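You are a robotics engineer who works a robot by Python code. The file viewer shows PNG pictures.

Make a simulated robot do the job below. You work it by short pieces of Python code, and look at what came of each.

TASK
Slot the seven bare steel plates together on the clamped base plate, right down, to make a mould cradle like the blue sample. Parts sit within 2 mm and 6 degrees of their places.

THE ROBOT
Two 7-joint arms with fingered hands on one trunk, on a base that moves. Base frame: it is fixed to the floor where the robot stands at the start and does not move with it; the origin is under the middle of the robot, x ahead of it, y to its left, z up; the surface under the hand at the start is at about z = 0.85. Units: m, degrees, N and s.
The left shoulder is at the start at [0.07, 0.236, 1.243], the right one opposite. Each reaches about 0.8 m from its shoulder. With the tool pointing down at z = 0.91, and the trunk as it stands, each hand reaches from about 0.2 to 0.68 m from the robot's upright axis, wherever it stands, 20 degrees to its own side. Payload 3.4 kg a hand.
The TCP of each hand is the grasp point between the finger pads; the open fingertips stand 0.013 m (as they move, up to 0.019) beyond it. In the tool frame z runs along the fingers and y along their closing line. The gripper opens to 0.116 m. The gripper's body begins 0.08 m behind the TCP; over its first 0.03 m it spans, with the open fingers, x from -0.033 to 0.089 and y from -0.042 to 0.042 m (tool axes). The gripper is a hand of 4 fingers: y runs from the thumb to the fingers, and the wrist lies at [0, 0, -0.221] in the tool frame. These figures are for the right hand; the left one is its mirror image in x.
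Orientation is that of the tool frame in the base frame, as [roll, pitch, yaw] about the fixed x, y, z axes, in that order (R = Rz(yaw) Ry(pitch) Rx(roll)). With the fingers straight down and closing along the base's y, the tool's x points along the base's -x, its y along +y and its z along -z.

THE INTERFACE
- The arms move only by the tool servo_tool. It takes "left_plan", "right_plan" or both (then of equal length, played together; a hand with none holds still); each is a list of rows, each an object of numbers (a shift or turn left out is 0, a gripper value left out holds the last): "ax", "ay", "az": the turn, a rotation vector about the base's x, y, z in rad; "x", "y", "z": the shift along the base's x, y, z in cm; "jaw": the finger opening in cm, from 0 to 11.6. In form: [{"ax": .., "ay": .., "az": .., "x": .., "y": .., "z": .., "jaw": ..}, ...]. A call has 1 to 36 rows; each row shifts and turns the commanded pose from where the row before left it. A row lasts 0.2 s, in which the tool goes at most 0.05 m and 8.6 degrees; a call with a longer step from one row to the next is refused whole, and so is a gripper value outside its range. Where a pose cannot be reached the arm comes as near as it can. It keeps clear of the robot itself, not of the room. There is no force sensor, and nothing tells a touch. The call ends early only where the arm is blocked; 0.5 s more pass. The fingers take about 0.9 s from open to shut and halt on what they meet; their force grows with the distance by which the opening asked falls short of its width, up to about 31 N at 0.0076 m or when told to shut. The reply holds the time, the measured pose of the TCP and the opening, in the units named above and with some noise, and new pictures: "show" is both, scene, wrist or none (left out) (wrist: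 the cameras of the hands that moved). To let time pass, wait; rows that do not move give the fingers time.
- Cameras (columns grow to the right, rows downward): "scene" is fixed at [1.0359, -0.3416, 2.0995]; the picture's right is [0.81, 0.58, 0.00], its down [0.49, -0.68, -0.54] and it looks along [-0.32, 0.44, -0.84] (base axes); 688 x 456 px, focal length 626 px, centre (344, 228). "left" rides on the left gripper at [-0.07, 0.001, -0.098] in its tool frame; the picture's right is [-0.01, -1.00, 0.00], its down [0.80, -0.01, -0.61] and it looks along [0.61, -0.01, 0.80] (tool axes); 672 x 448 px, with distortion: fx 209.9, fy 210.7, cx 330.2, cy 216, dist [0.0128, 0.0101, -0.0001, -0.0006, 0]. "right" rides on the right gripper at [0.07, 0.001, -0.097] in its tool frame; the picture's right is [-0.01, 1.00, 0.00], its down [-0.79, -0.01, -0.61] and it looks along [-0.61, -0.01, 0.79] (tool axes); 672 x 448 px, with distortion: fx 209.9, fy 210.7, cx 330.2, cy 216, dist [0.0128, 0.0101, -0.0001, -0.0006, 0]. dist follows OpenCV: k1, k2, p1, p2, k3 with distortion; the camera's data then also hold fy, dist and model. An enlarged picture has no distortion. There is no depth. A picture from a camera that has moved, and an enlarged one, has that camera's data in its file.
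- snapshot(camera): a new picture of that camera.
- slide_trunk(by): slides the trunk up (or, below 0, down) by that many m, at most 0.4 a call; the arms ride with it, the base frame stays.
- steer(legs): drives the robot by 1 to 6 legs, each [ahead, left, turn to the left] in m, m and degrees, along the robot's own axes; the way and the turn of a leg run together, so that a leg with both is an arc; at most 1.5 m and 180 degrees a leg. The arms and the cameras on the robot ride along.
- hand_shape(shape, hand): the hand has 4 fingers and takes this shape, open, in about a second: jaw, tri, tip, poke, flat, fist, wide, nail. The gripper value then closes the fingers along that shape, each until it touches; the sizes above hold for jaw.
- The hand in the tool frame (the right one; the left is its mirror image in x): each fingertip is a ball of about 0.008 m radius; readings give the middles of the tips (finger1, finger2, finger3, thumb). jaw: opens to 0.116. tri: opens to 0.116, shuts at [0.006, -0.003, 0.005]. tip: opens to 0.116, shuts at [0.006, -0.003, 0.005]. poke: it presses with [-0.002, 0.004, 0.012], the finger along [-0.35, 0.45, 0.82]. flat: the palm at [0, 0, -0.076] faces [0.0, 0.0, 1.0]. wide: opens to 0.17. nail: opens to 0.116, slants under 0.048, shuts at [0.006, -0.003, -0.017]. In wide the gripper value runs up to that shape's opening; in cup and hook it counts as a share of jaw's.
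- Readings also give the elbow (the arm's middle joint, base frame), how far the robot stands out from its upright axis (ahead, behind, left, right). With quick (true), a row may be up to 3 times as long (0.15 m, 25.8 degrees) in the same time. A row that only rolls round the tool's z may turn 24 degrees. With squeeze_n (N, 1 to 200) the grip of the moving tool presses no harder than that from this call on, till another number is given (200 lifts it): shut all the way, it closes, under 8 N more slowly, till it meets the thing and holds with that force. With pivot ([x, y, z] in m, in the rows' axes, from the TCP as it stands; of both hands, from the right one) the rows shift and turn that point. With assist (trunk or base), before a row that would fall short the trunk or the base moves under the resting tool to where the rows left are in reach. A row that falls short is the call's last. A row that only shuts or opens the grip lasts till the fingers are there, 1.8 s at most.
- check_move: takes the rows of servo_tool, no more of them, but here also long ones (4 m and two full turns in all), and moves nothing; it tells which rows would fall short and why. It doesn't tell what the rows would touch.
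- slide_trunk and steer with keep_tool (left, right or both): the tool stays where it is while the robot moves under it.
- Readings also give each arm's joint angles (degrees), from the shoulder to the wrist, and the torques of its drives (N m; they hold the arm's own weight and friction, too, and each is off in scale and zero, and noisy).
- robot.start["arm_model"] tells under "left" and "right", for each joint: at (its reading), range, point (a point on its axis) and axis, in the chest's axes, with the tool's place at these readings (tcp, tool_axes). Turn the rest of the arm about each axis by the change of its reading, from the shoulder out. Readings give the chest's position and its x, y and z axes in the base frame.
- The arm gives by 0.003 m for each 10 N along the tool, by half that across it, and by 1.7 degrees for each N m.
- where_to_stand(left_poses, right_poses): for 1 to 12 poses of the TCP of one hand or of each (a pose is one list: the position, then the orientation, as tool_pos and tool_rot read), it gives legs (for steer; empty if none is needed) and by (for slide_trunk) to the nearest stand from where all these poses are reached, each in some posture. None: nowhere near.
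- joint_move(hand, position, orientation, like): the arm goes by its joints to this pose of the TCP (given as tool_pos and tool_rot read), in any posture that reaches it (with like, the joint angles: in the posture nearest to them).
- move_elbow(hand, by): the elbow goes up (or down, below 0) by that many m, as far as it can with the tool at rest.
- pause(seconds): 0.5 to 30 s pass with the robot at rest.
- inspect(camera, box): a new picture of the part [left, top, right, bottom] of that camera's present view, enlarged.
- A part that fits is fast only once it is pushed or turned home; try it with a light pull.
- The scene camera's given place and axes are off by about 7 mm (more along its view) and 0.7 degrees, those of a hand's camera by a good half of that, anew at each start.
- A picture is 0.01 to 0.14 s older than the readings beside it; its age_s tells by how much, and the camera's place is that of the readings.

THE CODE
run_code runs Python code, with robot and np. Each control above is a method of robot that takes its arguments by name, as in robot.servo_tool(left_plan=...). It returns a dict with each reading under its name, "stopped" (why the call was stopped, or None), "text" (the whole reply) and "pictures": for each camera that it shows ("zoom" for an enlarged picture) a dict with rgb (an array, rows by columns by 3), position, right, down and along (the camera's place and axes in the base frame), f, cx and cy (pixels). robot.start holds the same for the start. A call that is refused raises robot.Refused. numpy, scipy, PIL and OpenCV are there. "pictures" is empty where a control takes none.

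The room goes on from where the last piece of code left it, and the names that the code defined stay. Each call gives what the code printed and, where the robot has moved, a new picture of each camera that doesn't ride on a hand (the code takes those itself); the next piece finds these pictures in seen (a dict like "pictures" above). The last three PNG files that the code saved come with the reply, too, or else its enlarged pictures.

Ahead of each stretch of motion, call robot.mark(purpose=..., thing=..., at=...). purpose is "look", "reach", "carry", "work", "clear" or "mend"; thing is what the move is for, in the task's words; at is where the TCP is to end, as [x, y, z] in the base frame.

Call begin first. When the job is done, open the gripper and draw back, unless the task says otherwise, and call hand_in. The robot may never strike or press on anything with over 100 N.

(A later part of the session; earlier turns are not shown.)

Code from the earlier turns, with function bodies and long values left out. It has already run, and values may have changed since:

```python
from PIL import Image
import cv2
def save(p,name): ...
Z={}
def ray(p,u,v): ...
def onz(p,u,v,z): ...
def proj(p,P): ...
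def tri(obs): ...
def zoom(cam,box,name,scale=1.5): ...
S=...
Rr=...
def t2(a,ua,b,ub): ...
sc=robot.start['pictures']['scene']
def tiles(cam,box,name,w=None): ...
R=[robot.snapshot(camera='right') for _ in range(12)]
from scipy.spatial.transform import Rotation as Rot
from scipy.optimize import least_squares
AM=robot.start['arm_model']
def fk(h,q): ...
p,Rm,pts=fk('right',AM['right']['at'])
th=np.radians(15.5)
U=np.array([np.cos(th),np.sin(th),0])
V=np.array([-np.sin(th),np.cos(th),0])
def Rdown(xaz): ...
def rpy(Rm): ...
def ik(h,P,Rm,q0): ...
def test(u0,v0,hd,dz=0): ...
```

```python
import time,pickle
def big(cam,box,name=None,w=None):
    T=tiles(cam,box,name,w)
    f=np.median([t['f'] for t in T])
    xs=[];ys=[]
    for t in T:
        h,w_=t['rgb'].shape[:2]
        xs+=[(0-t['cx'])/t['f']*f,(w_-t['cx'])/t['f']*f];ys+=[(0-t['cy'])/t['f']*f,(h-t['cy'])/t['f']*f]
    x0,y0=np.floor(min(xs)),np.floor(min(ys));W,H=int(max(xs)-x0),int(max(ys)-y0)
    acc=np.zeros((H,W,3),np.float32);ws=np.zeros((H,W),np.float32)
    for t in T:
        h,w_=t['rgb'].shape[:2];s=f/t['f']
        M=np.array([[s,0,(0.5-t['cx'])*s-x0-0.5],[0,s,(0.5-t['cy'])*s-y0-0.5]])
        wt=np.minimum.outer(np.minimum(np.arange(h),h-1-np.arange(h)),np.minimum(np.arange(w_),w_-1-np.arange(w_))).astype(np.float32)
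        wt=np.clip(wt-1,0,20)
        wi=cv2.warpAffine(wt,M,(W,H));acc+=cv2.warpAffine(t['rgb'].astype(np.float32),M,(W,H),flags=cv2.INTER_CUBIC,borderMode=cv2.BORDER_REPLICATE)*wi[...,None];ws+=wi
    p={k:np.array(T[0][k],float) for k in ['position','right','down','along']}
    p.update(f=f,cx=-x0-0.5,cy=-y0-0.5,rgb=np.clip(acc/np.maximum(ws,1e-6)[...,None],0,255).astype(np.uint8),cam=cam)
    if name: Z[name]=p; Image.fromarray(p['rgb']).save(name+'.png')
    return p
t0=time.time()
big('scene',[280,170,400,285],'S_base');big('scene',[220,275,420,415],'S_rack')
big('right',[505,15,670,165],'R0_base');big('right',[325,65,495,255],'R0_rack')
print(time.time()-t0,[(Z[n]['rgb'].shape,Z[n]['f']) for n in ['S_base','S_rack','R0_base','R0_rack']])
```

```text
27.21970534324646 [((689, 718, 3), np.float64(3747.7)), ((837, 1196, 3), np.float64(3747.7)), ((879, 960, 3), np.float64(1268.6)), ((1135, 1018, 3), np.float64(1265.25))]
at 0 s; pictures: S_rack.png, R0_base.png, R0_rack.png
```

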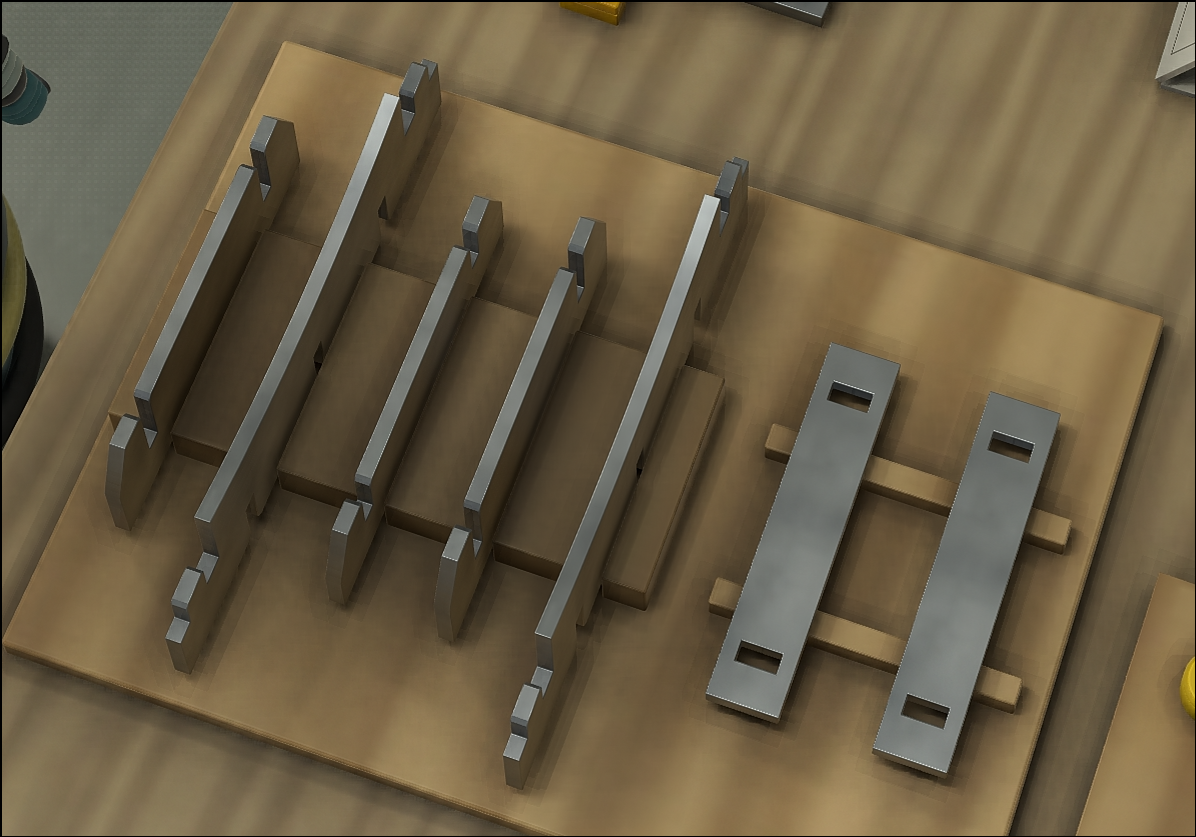

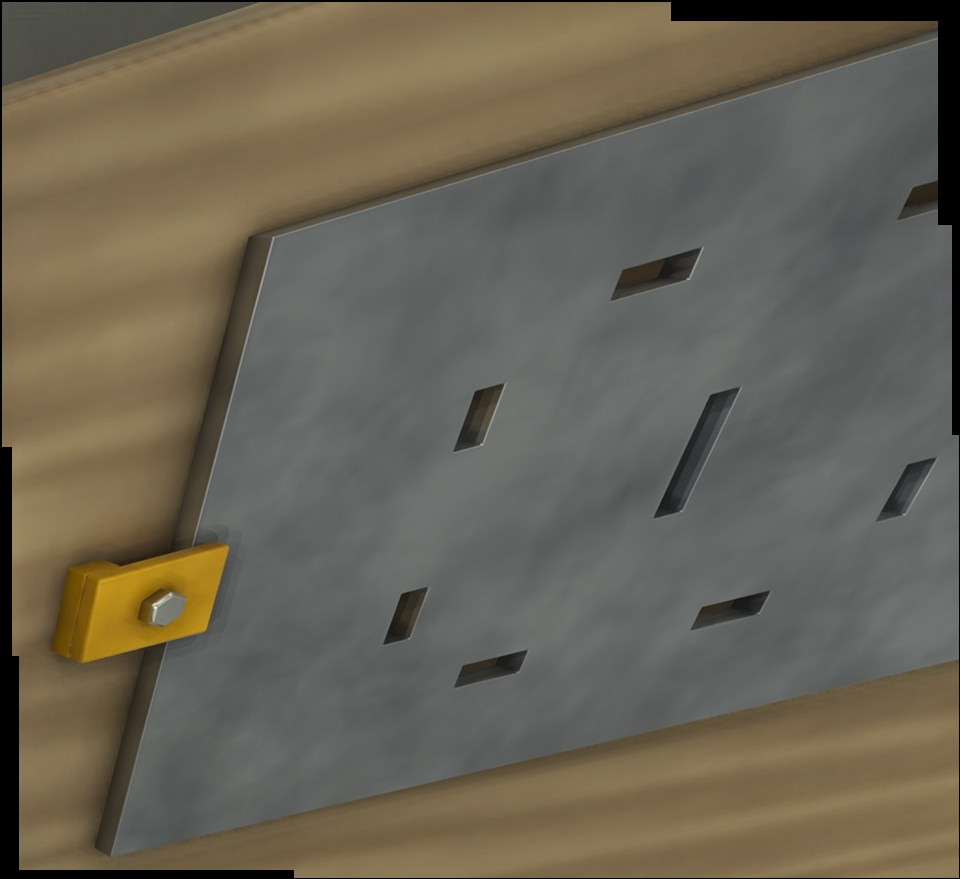

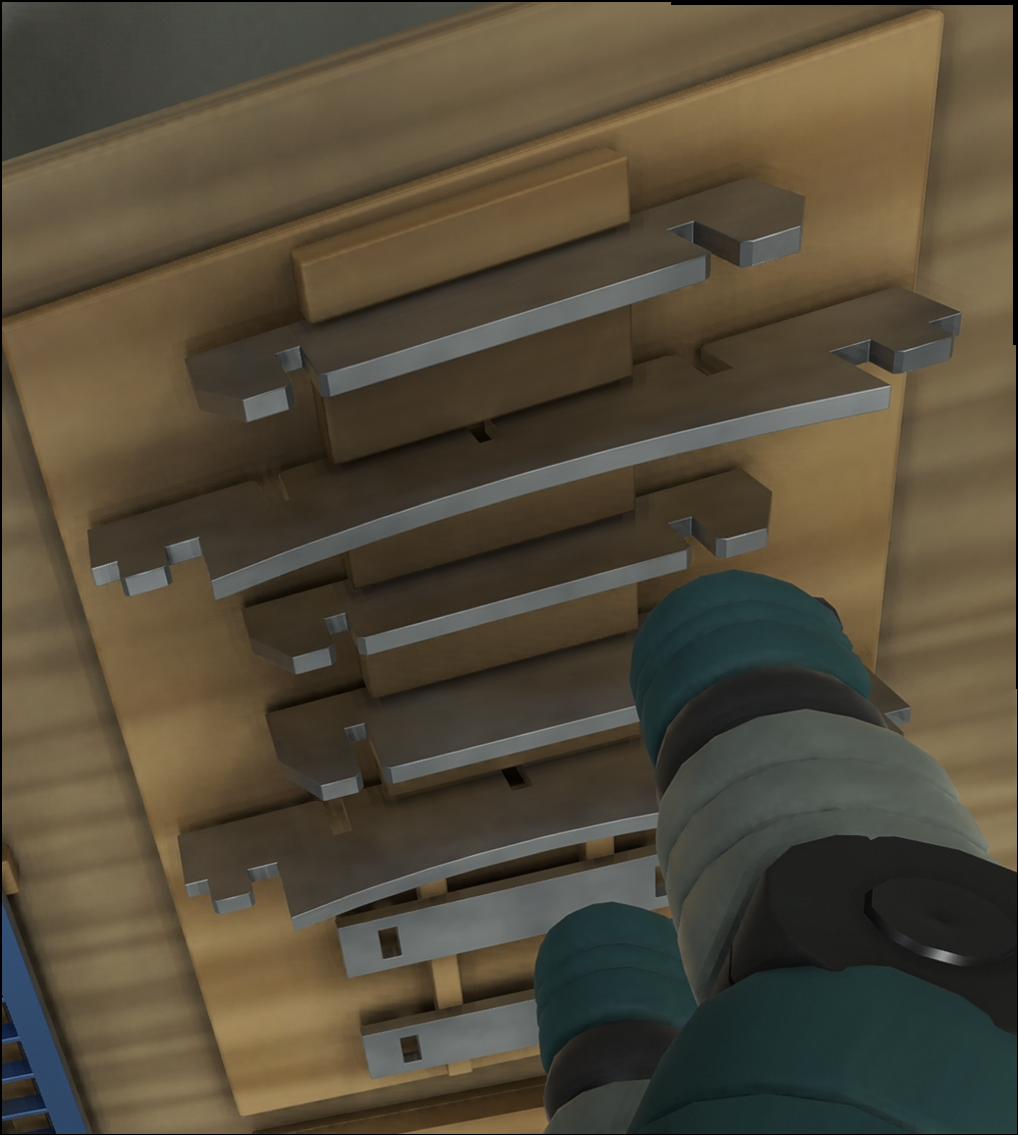

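```python
robot.mark(purpose='reach',thing='bare steel plates in the rack',at=[0.70,0.352,1.147])
r=robot.steer(legs=[[0.192,0.182,25]])
print(r['text']);last=r
p=robot.snapshot(camera='right')['pictures']['right'];save(p,'right1.png');Z['right1']=p
```

```text
time_s: 2.8
left_tool_pos: [0.3854, 0.5524, 1.0922]
left_tool_rot: [-180.0, -0.2, -155.2]
left_gripper_width: 0.1158
left_shape: jaw
left_fingertips: [[-0.0179, 0.0662, 0.0055], [0.0195, 0.0663, 0.0047], [0.0191, -0.0661, 0.0054], [-0.0186, -0.0655, 0.0048]]
left_joint angles: [76.1, 60.9, -60.5, 130.6, -83.7, 107.5, -21.0]
left_joint torques: [9.87, 0.87, 5.42, -0.51, -0.09, -0.05, 0.04]
left_elbow: [0.1578, 0.733, 1.2207]
right_tool_pos: [0.6999, 0.3513, 1.1473]
right_tool_rot: [-179.8, -0.1, -155.4]
right_gripper_width: 0.116
right_shape: jaw
right_fingertips: [[0.0188, 0.0656, 0.0045], [-0.0183, 0.0655, 0.0053], [-0.0197, -0.0658, 0.0052], [0.0187, -0.0657, 0.0049]]
right_joint angles: [93.1, 18.6, -69.9, 65.5, -96.3, 110.4, 136.3]
right_joint torques: [18.6, -1.62, 6.4, 1.28, 0.07, 0.1, -0.05]
right_elbow: [0.5775, 0.0887, 1.2666]
trunk travel left (down, up): [-0.75, 0.19]
robot x, y, heading: [0.1463, 0.2191, 24.9]
stands out: [0.609, 0.263, 0.532, 0.373]
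chest position: [0.1499, 0.2211, 1.2434]
chest axes: [[0.908, 0.419, -0.0029], [-0.419, 0.908, -0.0005], [0.0024, 0.0017, 1.0]]
at 3 s; pictures: scene, right1.png
```

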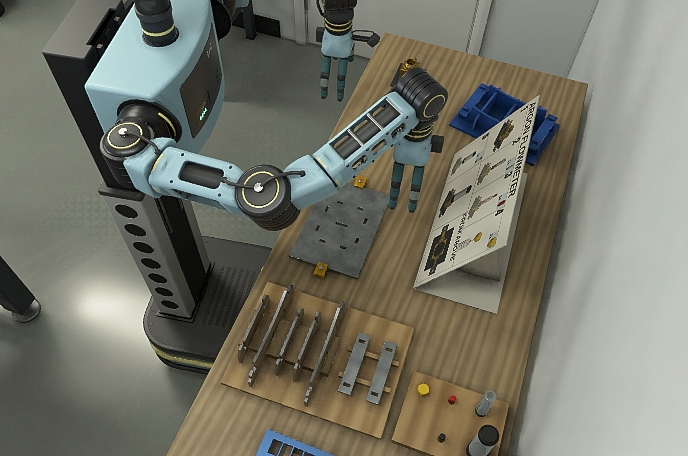

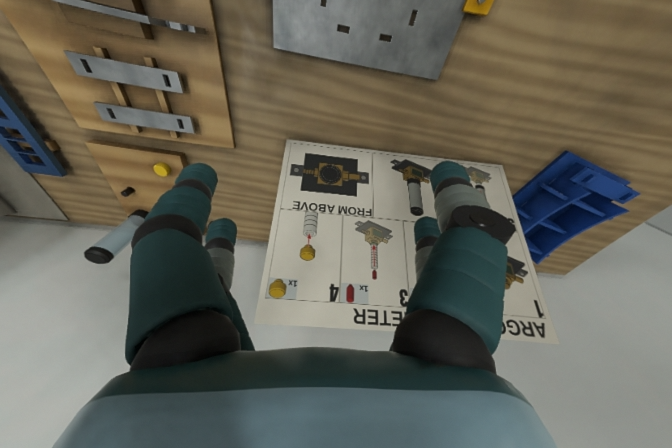

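```python
big('right',[265,0,480,85],'R1_base');big('right',[50,0,240,150],'R1_rack')
zoom('right',[505,140,650,270],'R1_sample',2);
```

```text
at 3 s; pictures: R1_base.png, R1_rack.png, R1_sample.png
```

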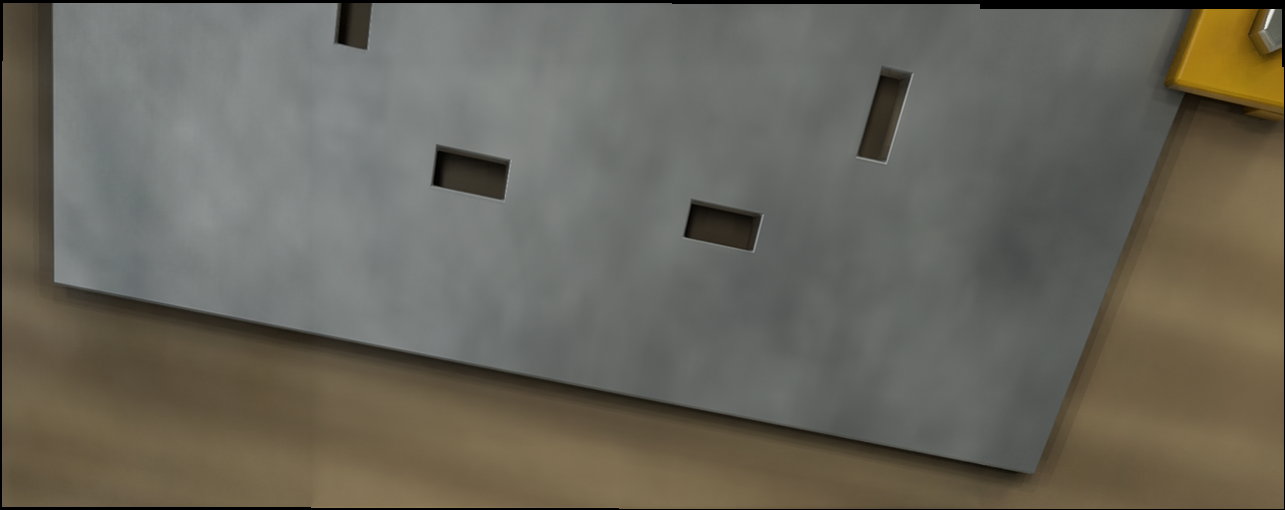

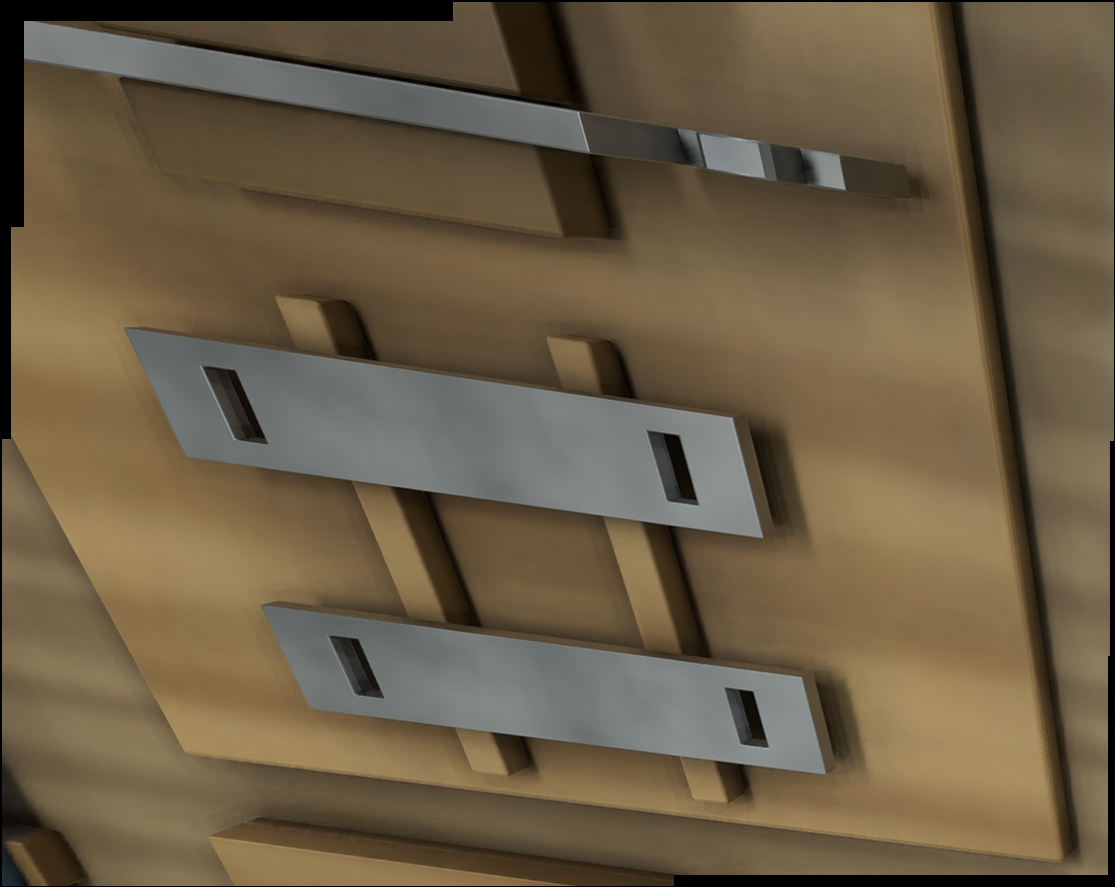

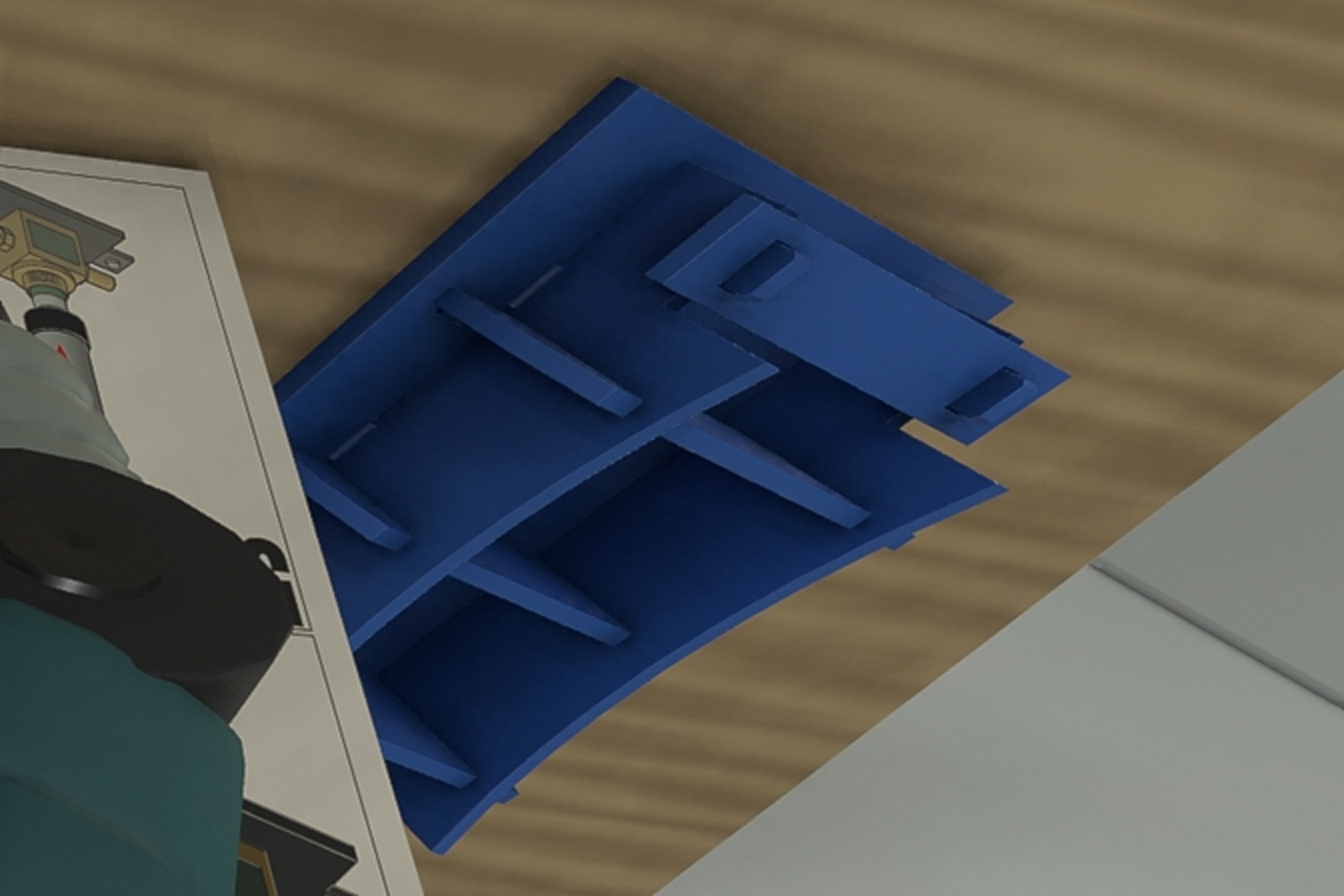

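```python
def Rof(r,h='right'): return Rot.from_euler('xyz',r[h+'_tool_rot'],degrees=True).as_matrix()
def W(u,v,z): return u*U+v*V+np.array([0,0,z])
def uvz(P): P=np.asarray(P);return np.array([P@U,P@V,P[2]])
cmd=dict(P=np.array(last['right_tool_pos']),R=Rof(last),jaw=11.6)
LOG=[]
def plan(ways,vmax=0.04,wmax=7.5,nmin=1,ease=True):
    # ways: list of (P,R,jaw); flowing path through them
    Ps=[cmd['P']]+[np.array(w[0],float) for w in ways];Rs=[cmd['R']]+[w[1] for w in ways];Js=[cmd['jaw']]
    for w in ways: Js.append(Js[-1] if w[2] is None else w[2])
    L=[]
    for i in range(len(ways)):
        vm=ways[i][3] if len(ways[i])>3 else vmax
        L.append(max(np.linalg.norm(Ps[i+1]-Ps[i])/vm,np.degrees(Rot.from_matrix(Rs[i+1]@Rs[i].T).magnitude())/wmax,1e-3))
    S=np.r_[0,np.cumsum(L)];tot=S[-1]
    if ease and tot>2.5:
        n=max(nmin,int(np.ceil(tot+1.3)));wts=np.ones(n);wts[0]=wts[-1]=0.5
        if n>4: wts[1]=wts[-2]=0.85
    else:
        n=max(nmin,int(np.ceil(tot)));wts=np.ones(n)
    ss=np.cumsum(wts)/wts.sum()*tot
    rows=[];P0,R0=cmd['P'],cmd['R']
    for s in ss:
        i=min(np.searchsorted(S,s-1e-9)-1,len(L)-1);i=max(i,0);t=min(1,(s-S[i])/L[i])
        P=Ps[i]+(Ps[i+1]-Ps[i])*t;Rm=Rot.from_rotvec(Rot.from_matrix(Rs[i+1]@Rs[i].T).as_rotvec()*t).as_matrix()@Rs[i]
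        d=(P-P0)*100;a=Rot.from_matrix(Rm@R0.T).as_rotvec()
        row=dict(x=float(d[0]),y=float(d[1]),z=float(d[2]),ax=float(a[0]),ay=float(a[1]),az=float(a[2]))
        if Js[i+1]!=Js[i] or (rows and 'jaw' in rows[-1]): row['jaw']=float(Js[i]+(Js[i+1]-Js[i])*t)
        rows.append(row);P0,R0=P,Rm
    return rows,Ps[-1],Rs[-1],Js[-1]
def show(r):
    P=np.array(r['right_tool_pos']);e=Rot.from_matrix(Rof(r)@cmd['R'].T).as_rotvec(degrees=True)
    print('t',r['time_s'],'stopped',r['stopped'],'uvz',uvz(P),'err mm',(uvz(P-cmd['P'])*1000).round(1),'rot err',uvz(e).round(2),'w',r['right_gripper_width'])
    print('  q',r['right_joint angles'],'tau',r['right_joint torques']);print('  tips',r['right_fingertips'])
def go(ways,check=False,extra={},**k):
    global last
    rows,P,Rm,J=plan(ways,**k)
    if check:
        print(len(rows),robot.check_move(right_plan=rows)['text']);return
    r=robot.servo_tool(right_plan=rows,**extra)
    cmd.update(P=P,R=Rm,jaw=J);last=r;LOG.append((r,dict(cmd)));show(r)
    if r['stopped']: print(r['text'])
    return r
def RT(az): return Rdown(az+15.5)
def snap(name,cam='right'):
    p=robot.snapshot(camera=cam)['pictures'][cam];Z[name]=p;save(p,name+'.png');return p
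Z['R1_base']['read']=Z['R1_rack']['read']=last
Z['R0_base']['read']=Z['R0_rack']['read']=robot.start
go([(W(0.65,0.09,1.03),RT(255),None),(W(0.543,-0.16,0.98),RT(270),None)],check=True)
robot.mark(purpose='reach',thing='first outer rib plate',at=[float(x) for x in W(0.543,-0.16,0.90)])
go([(W(0.65,0.09,1.03),RT(255),None)])
snap('right2');
```

```text
17 every row is in reach
right fingertips at the last pose, as now bent (base frame): [[0.507, -0.046, 0.977], [0.497, -0.01, 0.977], [0.624, 0.026, 0.976], [0.634, -0.011, 0.976]]
t 6.1 stopped None uvz [0.6498 0.0893 1.0312] err mm [-0.2 -0.7  1.2] rot err [0.05 0.19 0.3 ] w 0.116
  q [85.4, 47.3, -83.1, 113.1, -91.4, 94.4, 89.6] tau [14.61, -0.43, 8.01, 0.68, 0.12, 0.12, 0.03]
  tips [[0.0188, 0.0656, 0.0045], [-0.0183, 0.0655, 0.0053], [-0.0197, -0.0658, 0.0052], [0.0187, -0.0657, 0.0049]]
at 6 s; pictures: scene, right2.png
```

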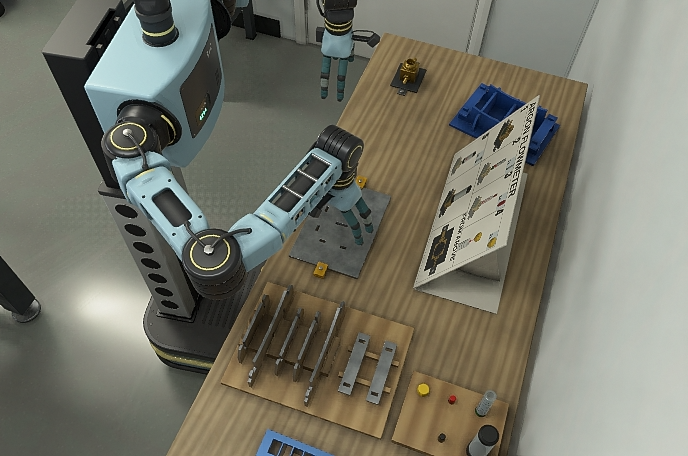

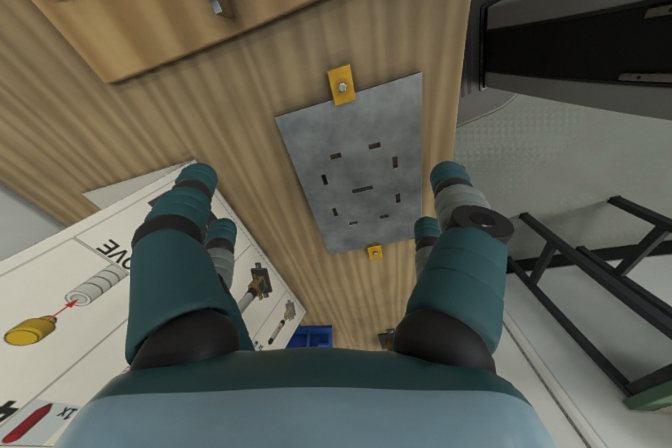

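```python
big('right',[270,65,430,260],'R2_base')['read']=last
go([(W(0.543,-0.16,0.975),RT(270),3.0)])
snap('right3');
```

```text
t 8.4 stopped None uvz [ 0.5426 -0.1618  0.9745] err mm [-0.4 -1.8 -0.5] rot err [0.2 0.1 0. ] w 0.0315
  q [78.1, 109.2, -90.4, 137.8, -95.9, 79.2, 38.3] tau [2.86, 0.78, 6.32, 0.58, -0.03, 0.09, -0.02]
  tips [[0.0191, 0.0217, 0.0044], [-0.0188, 0.0214, 0.004], [-0.0183, -0.0227, 0.0042], [0.0188, -0.0227, 0.004]]
at 8 s; pictures: scene, R2_base.png, right3.png
```

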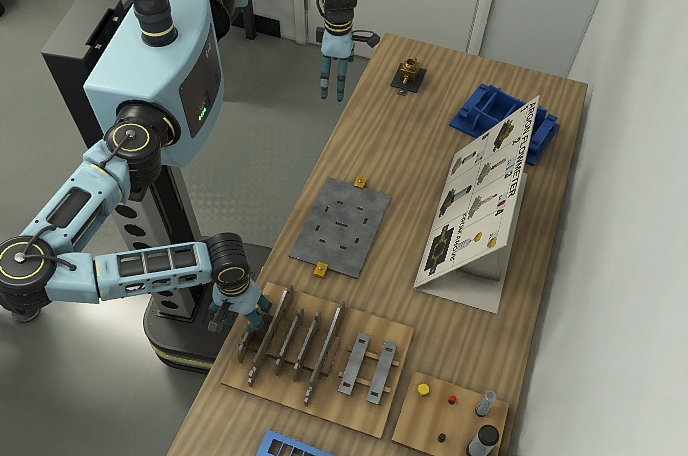

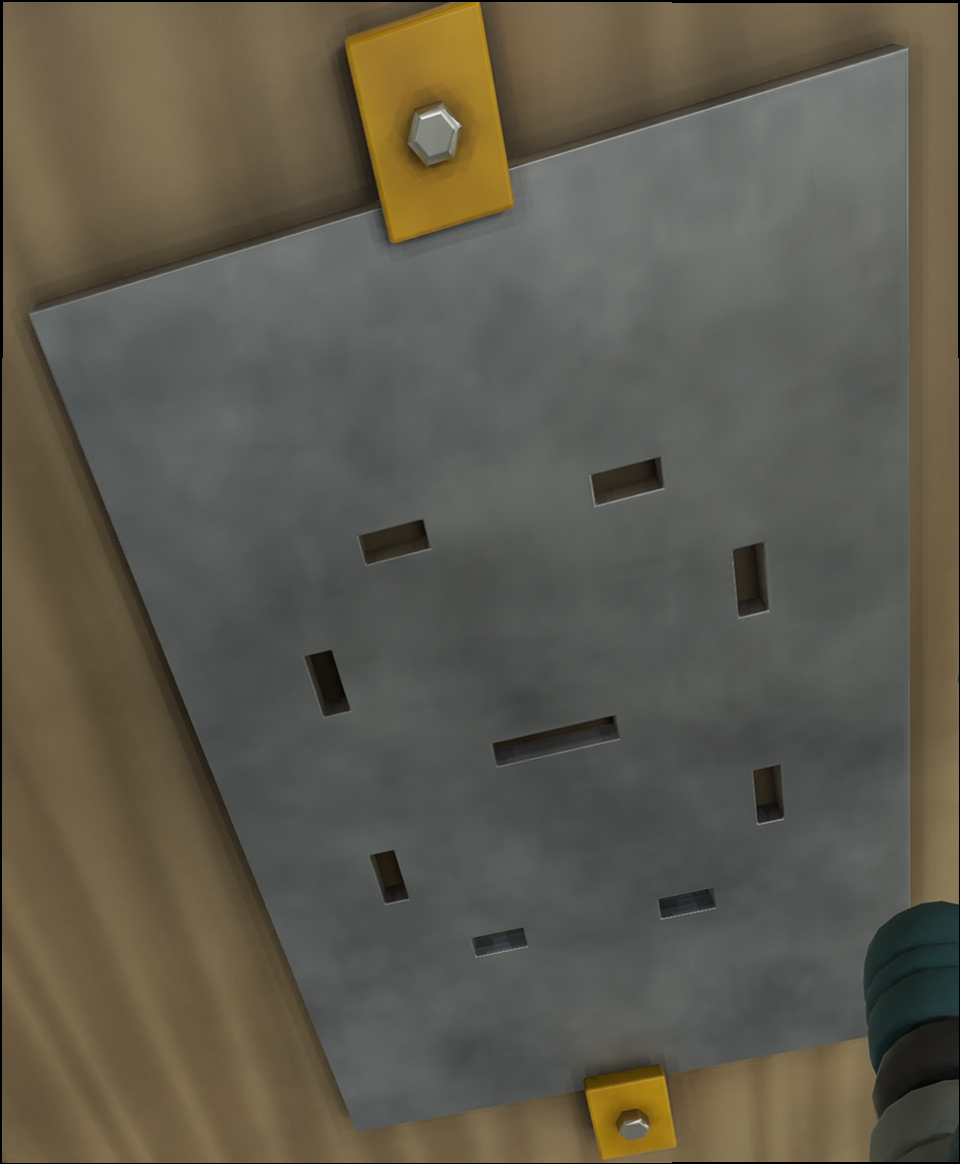

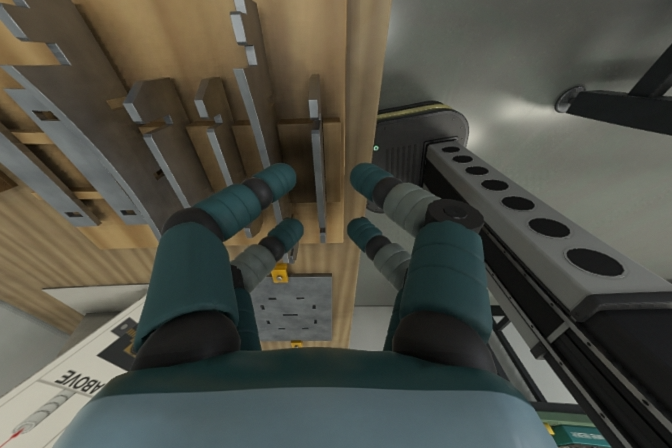

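```python
big('right',[185,0,420,260],'R3_rack')['read']=last
big('right',[245,265,345,345],'R3_base')['read']=last
big('right',[0,0,195,250],'R3_rack2',w=170)['read']=last
```

```text
at 8 s; pictures: R3_rack.png, R3_base.png, R3_rack2.png
```

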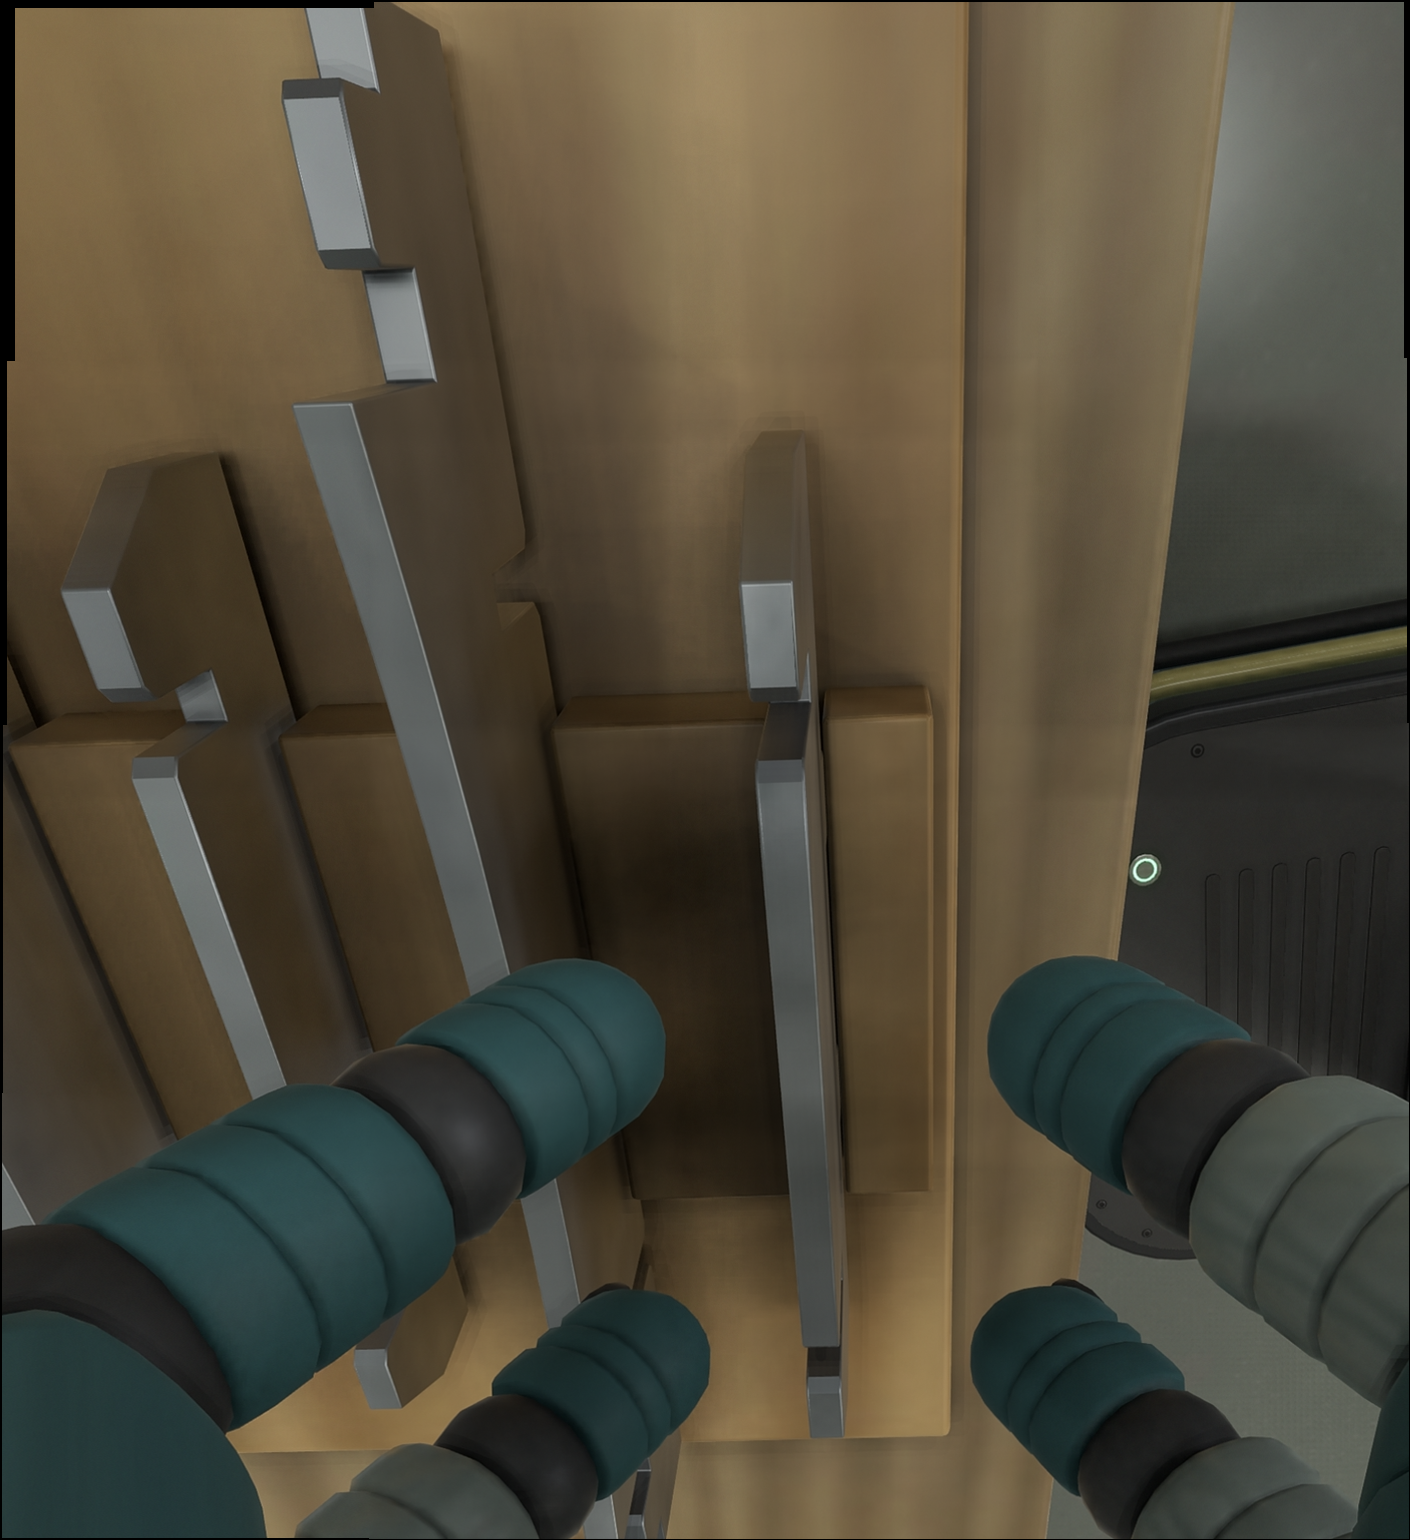

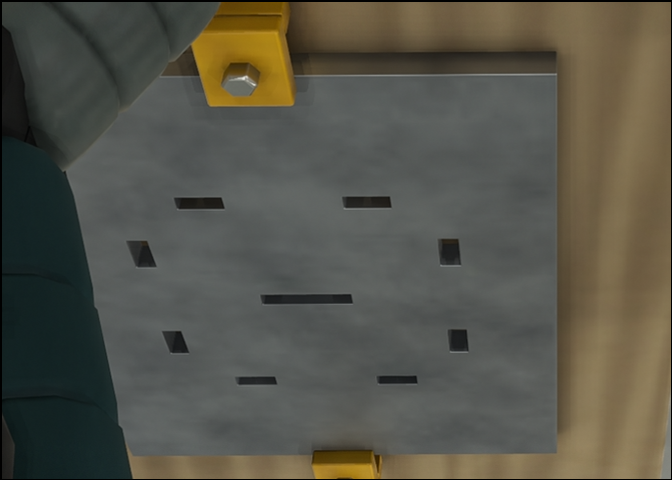

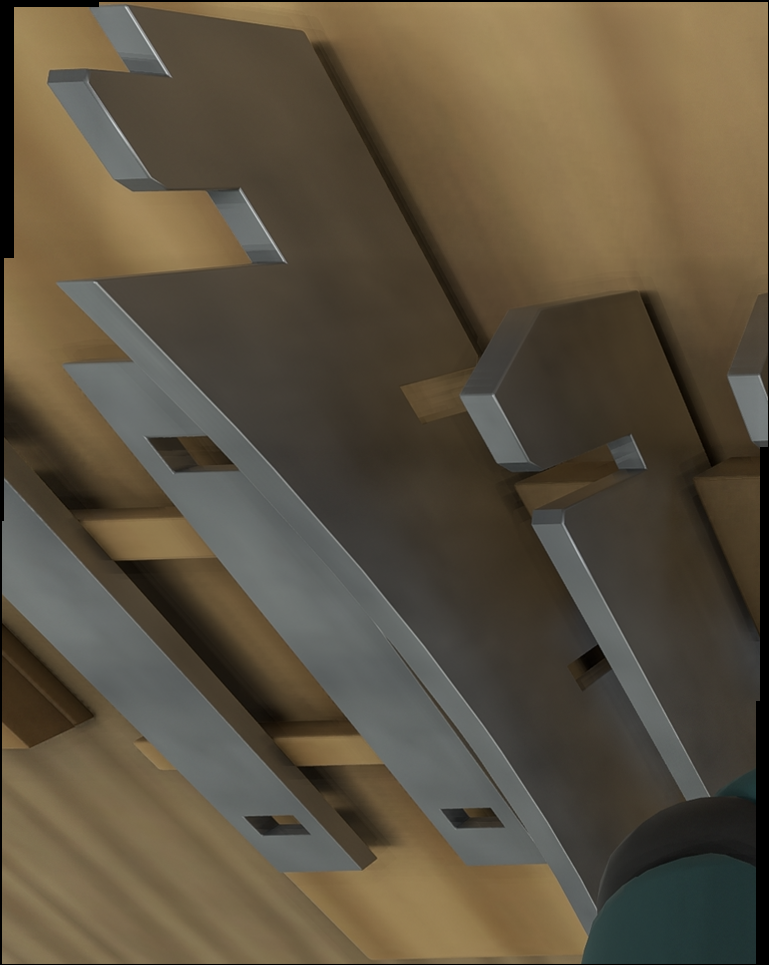

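```python
G0=dict(A=.085,B=.12,su=.049,lv=.0285,w=.0067,ll=.0163,ru=.0255,rv=.0575,rl=.0147,ml=.0303,T=.0055,
 s1=.0435,s2=.0545,s3=.0655,a=.074,n1=.0455,n2=.0525,h=.045,hs=.02,hn=.025,hM=.035,hsM=.016,hnM=.02,
 c=.082,H=.055,hb=.03,t1=.092,t2=.106,ch=.0015,ht=.042,Lh=.114,sl=.064,sw=.0135,hv=.049,hl=.0033,hw=.008)
def model(key,g):
    o,n=key[0],key[1]
    if o=='base':
        sa,sb=key[2],key[3]
        if n=='cor': return np.array([sa*g['A'],sb*g['B'],0])
        c,sz={'A':((-g['su'],g['lv']),(g['w'],g['ll'])),'B':((-g['su'],-g['lv']),(g['w'],g['ll'])),'C':((g['su'],g['lv']),(g['w'],g['ll'])),'D':((g['su'],-g['lv']),(g['w'],g['ll'])),
              'E':((-g['ru'],g['rv']),(g['rl'],g['w'])),'F':((g['ru'],g['rv']),(g['rl'],g['w'])),'G':((-g['ru'],-g['rv']),(g['rl'],g['w'])),'H':((g['ru'],-g['rv']),(g['rl'],g['w'])),'M':((0,0),(g['ml'],g['w']))}[n]
        return np.array([c[0]+sa*sz[0]/2,c[1]+sb*sz[1]/2,0])
    sg,sd=key[2],key[3]   # end (along +v), side (along +u)
    if o.startswith('rib'):
        M='M' if o=='rib2' else ''
        s,z={'s1':(g['s1'],g['h'+M]),'s2':(g['s2'],g['h'+M]),'s3':(g['s3'],g['h'+M]),'sh':(g['a'],g['hs'+M]),'bot':(g['a'],0),'n1':(g['n1'],g['hn'+M]),'n2':(g['n2'],g['hn'+M])}[n]
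        return np.array([sd*g['T']/2,sg*s,z])
    if o.startswith('L'):
        s,z={'tip':(g['c'],g['H']),'step':(g['c'],g['hb']),'t1b':(g['t1'],g['hb']),'t2b':(g['t2'],g['hb']),'t1t':(g['t1']+g['ch'],g['ht']),'t2t':(g['t2']-g['ch'],g['ht']),'end':(g['Lh'],g['hb']),'bot':(g['Lh'],0)}[n]
        return np.array([sd*g['T']/2,sg*s,z])
    if n=='cor': return np.array([sd*g['sw'],sg*g['sl'],0])
    return np.array([sd*g['hw'],(g['hv'] if n=='h+' else -g['hv'])+sg*g['hl'],0])
OBS=[]
def ob(view,key,uv,sc=1): OBS.append((view,key,np.array(uv,float)/sc-(0 if sc==2 else 0.5)))
def quad(view,obj,n,pts,order,sc=1):
    for p,s in zip(pts,order):
        if p is not None: ob(view,(obj,n)+s,p,sc)
for k in S: quad('s_b1','base',k,S[k],[(-1,1),(1,1),(1,-1),(-1,-1)],2)
ob('s_b1',('base','cor',-1,-1),(45,781),2);ob('s_b1',('base','cor',1,1),(1268,73),2)
o0=[(-1,-1),(-1,1),(1,1),(1,-1)]
for k in Rr: quad('r_b1','base',k,Rr[k],o0,2)
ob('R0_base',('base','cor',-1,-1),(274,237));ob('R0_base',('base','cor',1,-1),(111,856))
o2=[(1,-1),(-1,-1),(-1,1),(1,1)]
for k,v in dict(cor=[(31,315),(907,49),None,(359,1131)],H=[(359,535),(424,520),(431,548),(366,565)],G=[(590,475),(661,457),(664,488),(595,506)],D=[(305,656),(332,650),(350,710),(324,716)],B=[(733,549),(764,542),(768,610),(738,617)],M=[(492,743),(617,715),(620,738),(497,767)],C=[(371,854),(394,850),(409,899),(385,903)],A=[(753,770),(780,765),(784,819),(757,824)],F=[(471,939),(524,928),(528,945),(476,957)],E=[(659,900),(713,889),(716,907),(661,919)]).items(): quad('R2_base','base',k,v,o2)
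for k,v in dict(cor=[None,(557,74),(557,453),None],H=[(174,197),(222,197),(225,209),(177,210)],G=[(343,196),(390,196),(392,208),(344,209)],D=[(127,241),(148,240),(157,266),(135,267)],B=[(439,239),(459,239),(461,265),(441,265)],M=[(261,295),(351,294),(353,304),(262,305)],C=[(163,331),(182,331),(189,353),(170,353)],A=[(448,329),(467,329),(469,352),(450,352)],F=[(235,377),(275,376),(277,385),(237,385)],E=[(377,376),(416,375),(418,384),(378,384)]).items(): quad('R3_base','base',k,v,o2)
for k,v in dict(cor=[None,None,(1033,472),(54,282)],D=[(436,145),(511,160),(505,200),(431,185)],C=[(691,199),(764,214),(754,252),(683,237)],F=[(882,67),(913,73),(886,164),(856,158)],H=[None,None,(367,50),(334,43)]).items(): quad('R1_base','base',k,v,o0)
def nf(view,obj,L):
    for n,sg,near,far in L:
        if near: ob(view,(obj,n,sg,-1),near)
        if far: ob(view,(obj,n,sg,1),far)
N=None
nf('R3_rack','rib0',[('s3',-1,(792,583),(742,584)),('s2',-1,(797,687),(750,688)),('s1',-1,(804,782),(758,783)),('s1',1,(837,1345),(803,1346)),('s3',1,(843,1437),(811,1438)),('bot',-1,(805,430),(764,432))])
nf('R3_rack','rib2',[('s3',-1,(110,590),(62,591)),('s2',-1,(142,688),(97,689)),('s1',-1,(176,777),(134,779)),('sh',-1,(149,468),(107,470)),('bot',-1,(219,453),N),('n2',-1,(211,671),N),('n1',-1,(226,720),N),('s3',1,(401,1408),(371,1409)),('bot',1,(467,1309),N)])
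nf('R3_rack','L1',[('tip',-1,(352,404),(294,405)),('step',-1,(436,381),(388,380)),('t1b',-1,(414,269),(364,271)),('t1t',-1,(371,249),(319,250)),('t2t',-1,(342,96),(284,98)),('t2b',-1,(379,92),N),('bot',-1,(440,35),N)])
nf('R0_rack','rib0',[('s3',-1,(244,400),(246,421)),('s2',-1,(287,388),(288,410)),('s1',-1,(328,374),(329,396)),('s1',1,(705,256),(705,279)),('s2',1,(752,241),(751,265)),('s3',1,(802,226),(800,250)),('sh',1,(804,197),N),('bot',1,(750,178),N),('bot',-1,(186,357),N),('n1',1,(667,231),N),('n2',1,(694,223),N),('n1',-1,(301,346),N),('n2',-1,(276,353),N)])
nf('R0_rack','L1',[('tip',-1,(213,580),(216,599)),('tip',1,(890,386),(889,408)),('step',1,(831,352),N),('t1b',1,(870,340),N),('step',-1,(199,538),N),('t1b',-1,(165,547),N),('end',1,(961,312),(959,334)),('end',-1,(92,568),(96,585)),('bot',1,(903,286),N),('bot',-1,(89,531),N),('t1t',1,(903,351),(902,373)),('t2t',1,(952,337),(950,358)),('t2t',-1,(125,578),(128,596)),('t1t',-1,(166,568),(168,586))])
nf('R0_rack','rib2',[('s3',-1,(294,657),(296,673)),('s2',-1,(330,647),(331,664)),('s1',-1,(365,638),(366,654)),('s1',1,(686,550),(685,568)),('s2',1,(726,539),(725,557)),('s3',1,(768,528),(766,545)),('sh',1,(772,493),N),('bot',1,(740,468),N),('bot',-1,(243,607),N)])
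nf('R0_rack','rib3',[('s3',-1,(322,786),(323,800)),('s2',-1,(356,777),(357,792)),('s1',-1,(391,768),(392,783)),('bot',-1,(266,712),N)])
nf('R0_rack','L4',[('tip',-1,(292,917),(295,929)),('step',-1,(277,863),N),('end',-1,(186,885),N),('bot',-1,(178,835),N),('t2t',-1,(217,902),(219,913)),('t1t',-1,(251,895),(252,906))])
os0=[(-1,-1),(1,-1),(1,1),(-1,1)]
quad('R0_rack','st0','cor',[(339,929),N,N,(348,977)],os0);quad('R0_rack','st0','h-',[(378,930),(398,926),(401,955),(383,959)],os0)
quad('R0_rack','st1','cor',[(363,1036),N,N,(372,1079)],os0);quad('R0_rack','st1','h-',[(399,1038),(418,1034),(421,1060),(403,1064)],os0)
nf('S_rack','rib0',[('s3',1,(264,116),(278,120)),('s1',1,(239,169),(254,172)),('s1',-1,(135,389),(150,392)),('s3',-1,(110,444),(125,447)),('bot',-1,(115,526),(129,530)),('bot',1,N,(300,161))])
nf('S_rack','L1',[('tip',1,(384,94),(398,97)),('tip',-1,(196,516),(210,521)),('end',-1,(166,636),(181,641)),('bot',-1,(175,668),(190,672)),('t2t',-1,(173,599),(187,603))])
nf('S_rack','rib2',[('s3',1,(475,196),(490,200)),('s1',1,(452,249),(467,253)),('s1',-1,(357,474),(371,477)),('s3',-1,(334,530),(349,533)),('bot',-1,(330,600),(344,604))])
nf('S_rack','rib3',[('s3',1,(580,217),(595,220)),('s1',1,(559,271),(574,275)),('s1',-1,(465,499),(480,503)),('s3',-1,(443,556),(458,560)),('bot',-1,(438,638),(452,642))])
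nf('S_rack','L4',[('tip',1,(704,196),(719,199)),('tip',-1,(536,632),(551,637)),('end',-1,(504,754),(519,759)),('bot',-1,(506,785),(521,789))])
oss=[(1,-1),(1,1),(-1,1),(-1,-1)]
for o,d in dict(st0={'cor':[(832,343),(900,363),(779,715),(706,693)],'h+':[(833,380),(874,392),(869,412),(827,400)],'h-':[(741,641),(783,654),(777,675),(734,662)]},st1={'cor':[(989,392),(1060,413),(947,770),(873,748)],'h+':[(993,430),(1035,442),(1030,463),(988,451)],'h-':[(907,694),(950,707),(944,728),(901,715)]}).items():
    for n,v in d.items(): quad('S_rack',o,n,v,oss)
for o,d in dict(st0={'cor':[(124,327),(733,418),(763,538),(186,457)],'h-':[(201,365),(235,369),(268,444),(235,440)],'h+':[(647,431),(679,434),(699,505),(667,501)]},st1={'cor':[(261,604),(802,677),(826,773),(310,708)],'h-':[(329,635),(359,638),(384,698),(356,695)],'h+':[(725,687),(753,690),(769,747),(741,744)]}).items():
    for n,v in d.items(): quad('R1_rack',o,n,v,os0)
nf('R1_rack','L4',[('tip',1,(580,112),(589,152)),('end',1,(839,155),(845,190)),('t2t',1,(758,142),(765,178)),('t1t',1,(700,133),(707,169))])
nf('R3_rack2','L4',[('tip',-1,(95,282),(57,283)),('step',-1,(286,263),N),('t1b',-1,(240,189),N),('t2b',-1,(171,77),N),('end',-1,(125,6),N),('bot',-1,(303,31),N),('t2t',-1,(88,82),(49,83)),('t1t',-1,(150,178),(114,179))])
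nf('R3_rack2','rib3',[('s3',-1,(493,395),(460,396)),('s2',-1,(531,463),(498,464)),('s1',-1,(564,523),(533,524)),('bot',-1,(639,291),N),('sh',-1,(541,308),N),('n2',-1,(631,435),N),('n1',-1,(646,468),N)])
nf('R3_rack2','st0',[('cor',-1,N,(64,365)),('h-',-1,(208,436),(145,437)),('h+',-1,(492,808),(441,809)),('h+',1,(505,826),(455,827)),('cor',1,N,(467,865))])
nf('R3_rack2','st1',[('h+',-1,(296,816),(244,817)),('h+',1,(310,834),(260,835)),('cor',1,(361,869),N)])
Z['r_b1']['read']=robot.start
# nominal camera-in-tool from all views
for n in ['R0_base','R1_base','R2_base','R3_base']:
    p=Z[n];r=p['read'];Rt=Rof(r)
    print(n,Rt.T@(p['position']-np.array(r['right_tool_pos'])),(Rt.T@np.stack([p['right'],p['down'],p['along']],1)).T.ravel())
```

```text
R0_base [ 0.0697 -0.0001 -0.0989] [-0.0106  1.     -0.0006 -0.7938 -0.0088 -0.608  -0.608  -0.006   0.7939]
R1_base [ 0.0686 -0.0005 -0.0971] [-0.0074  1.     -0.0022 -0.7955 -0.0073 -0.6059 -0.606  -0.0027  0.7956]
R2_base [ 0.0703  0.0009 -0.097 ] [-0.0075  1.      0.0006 -0.7943 -0.0055 -0.6075 -0.6075 -0.0049  0.7943]
R3_base [ 0.0712  0.0001 -0.0979] [-0.0078  1.      0.0009 -0.7948 -0.0057 -0.6067 -0.6068 -0.0054  0.7949]
at 8 s; pictures: none, as the robot has not moved
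```

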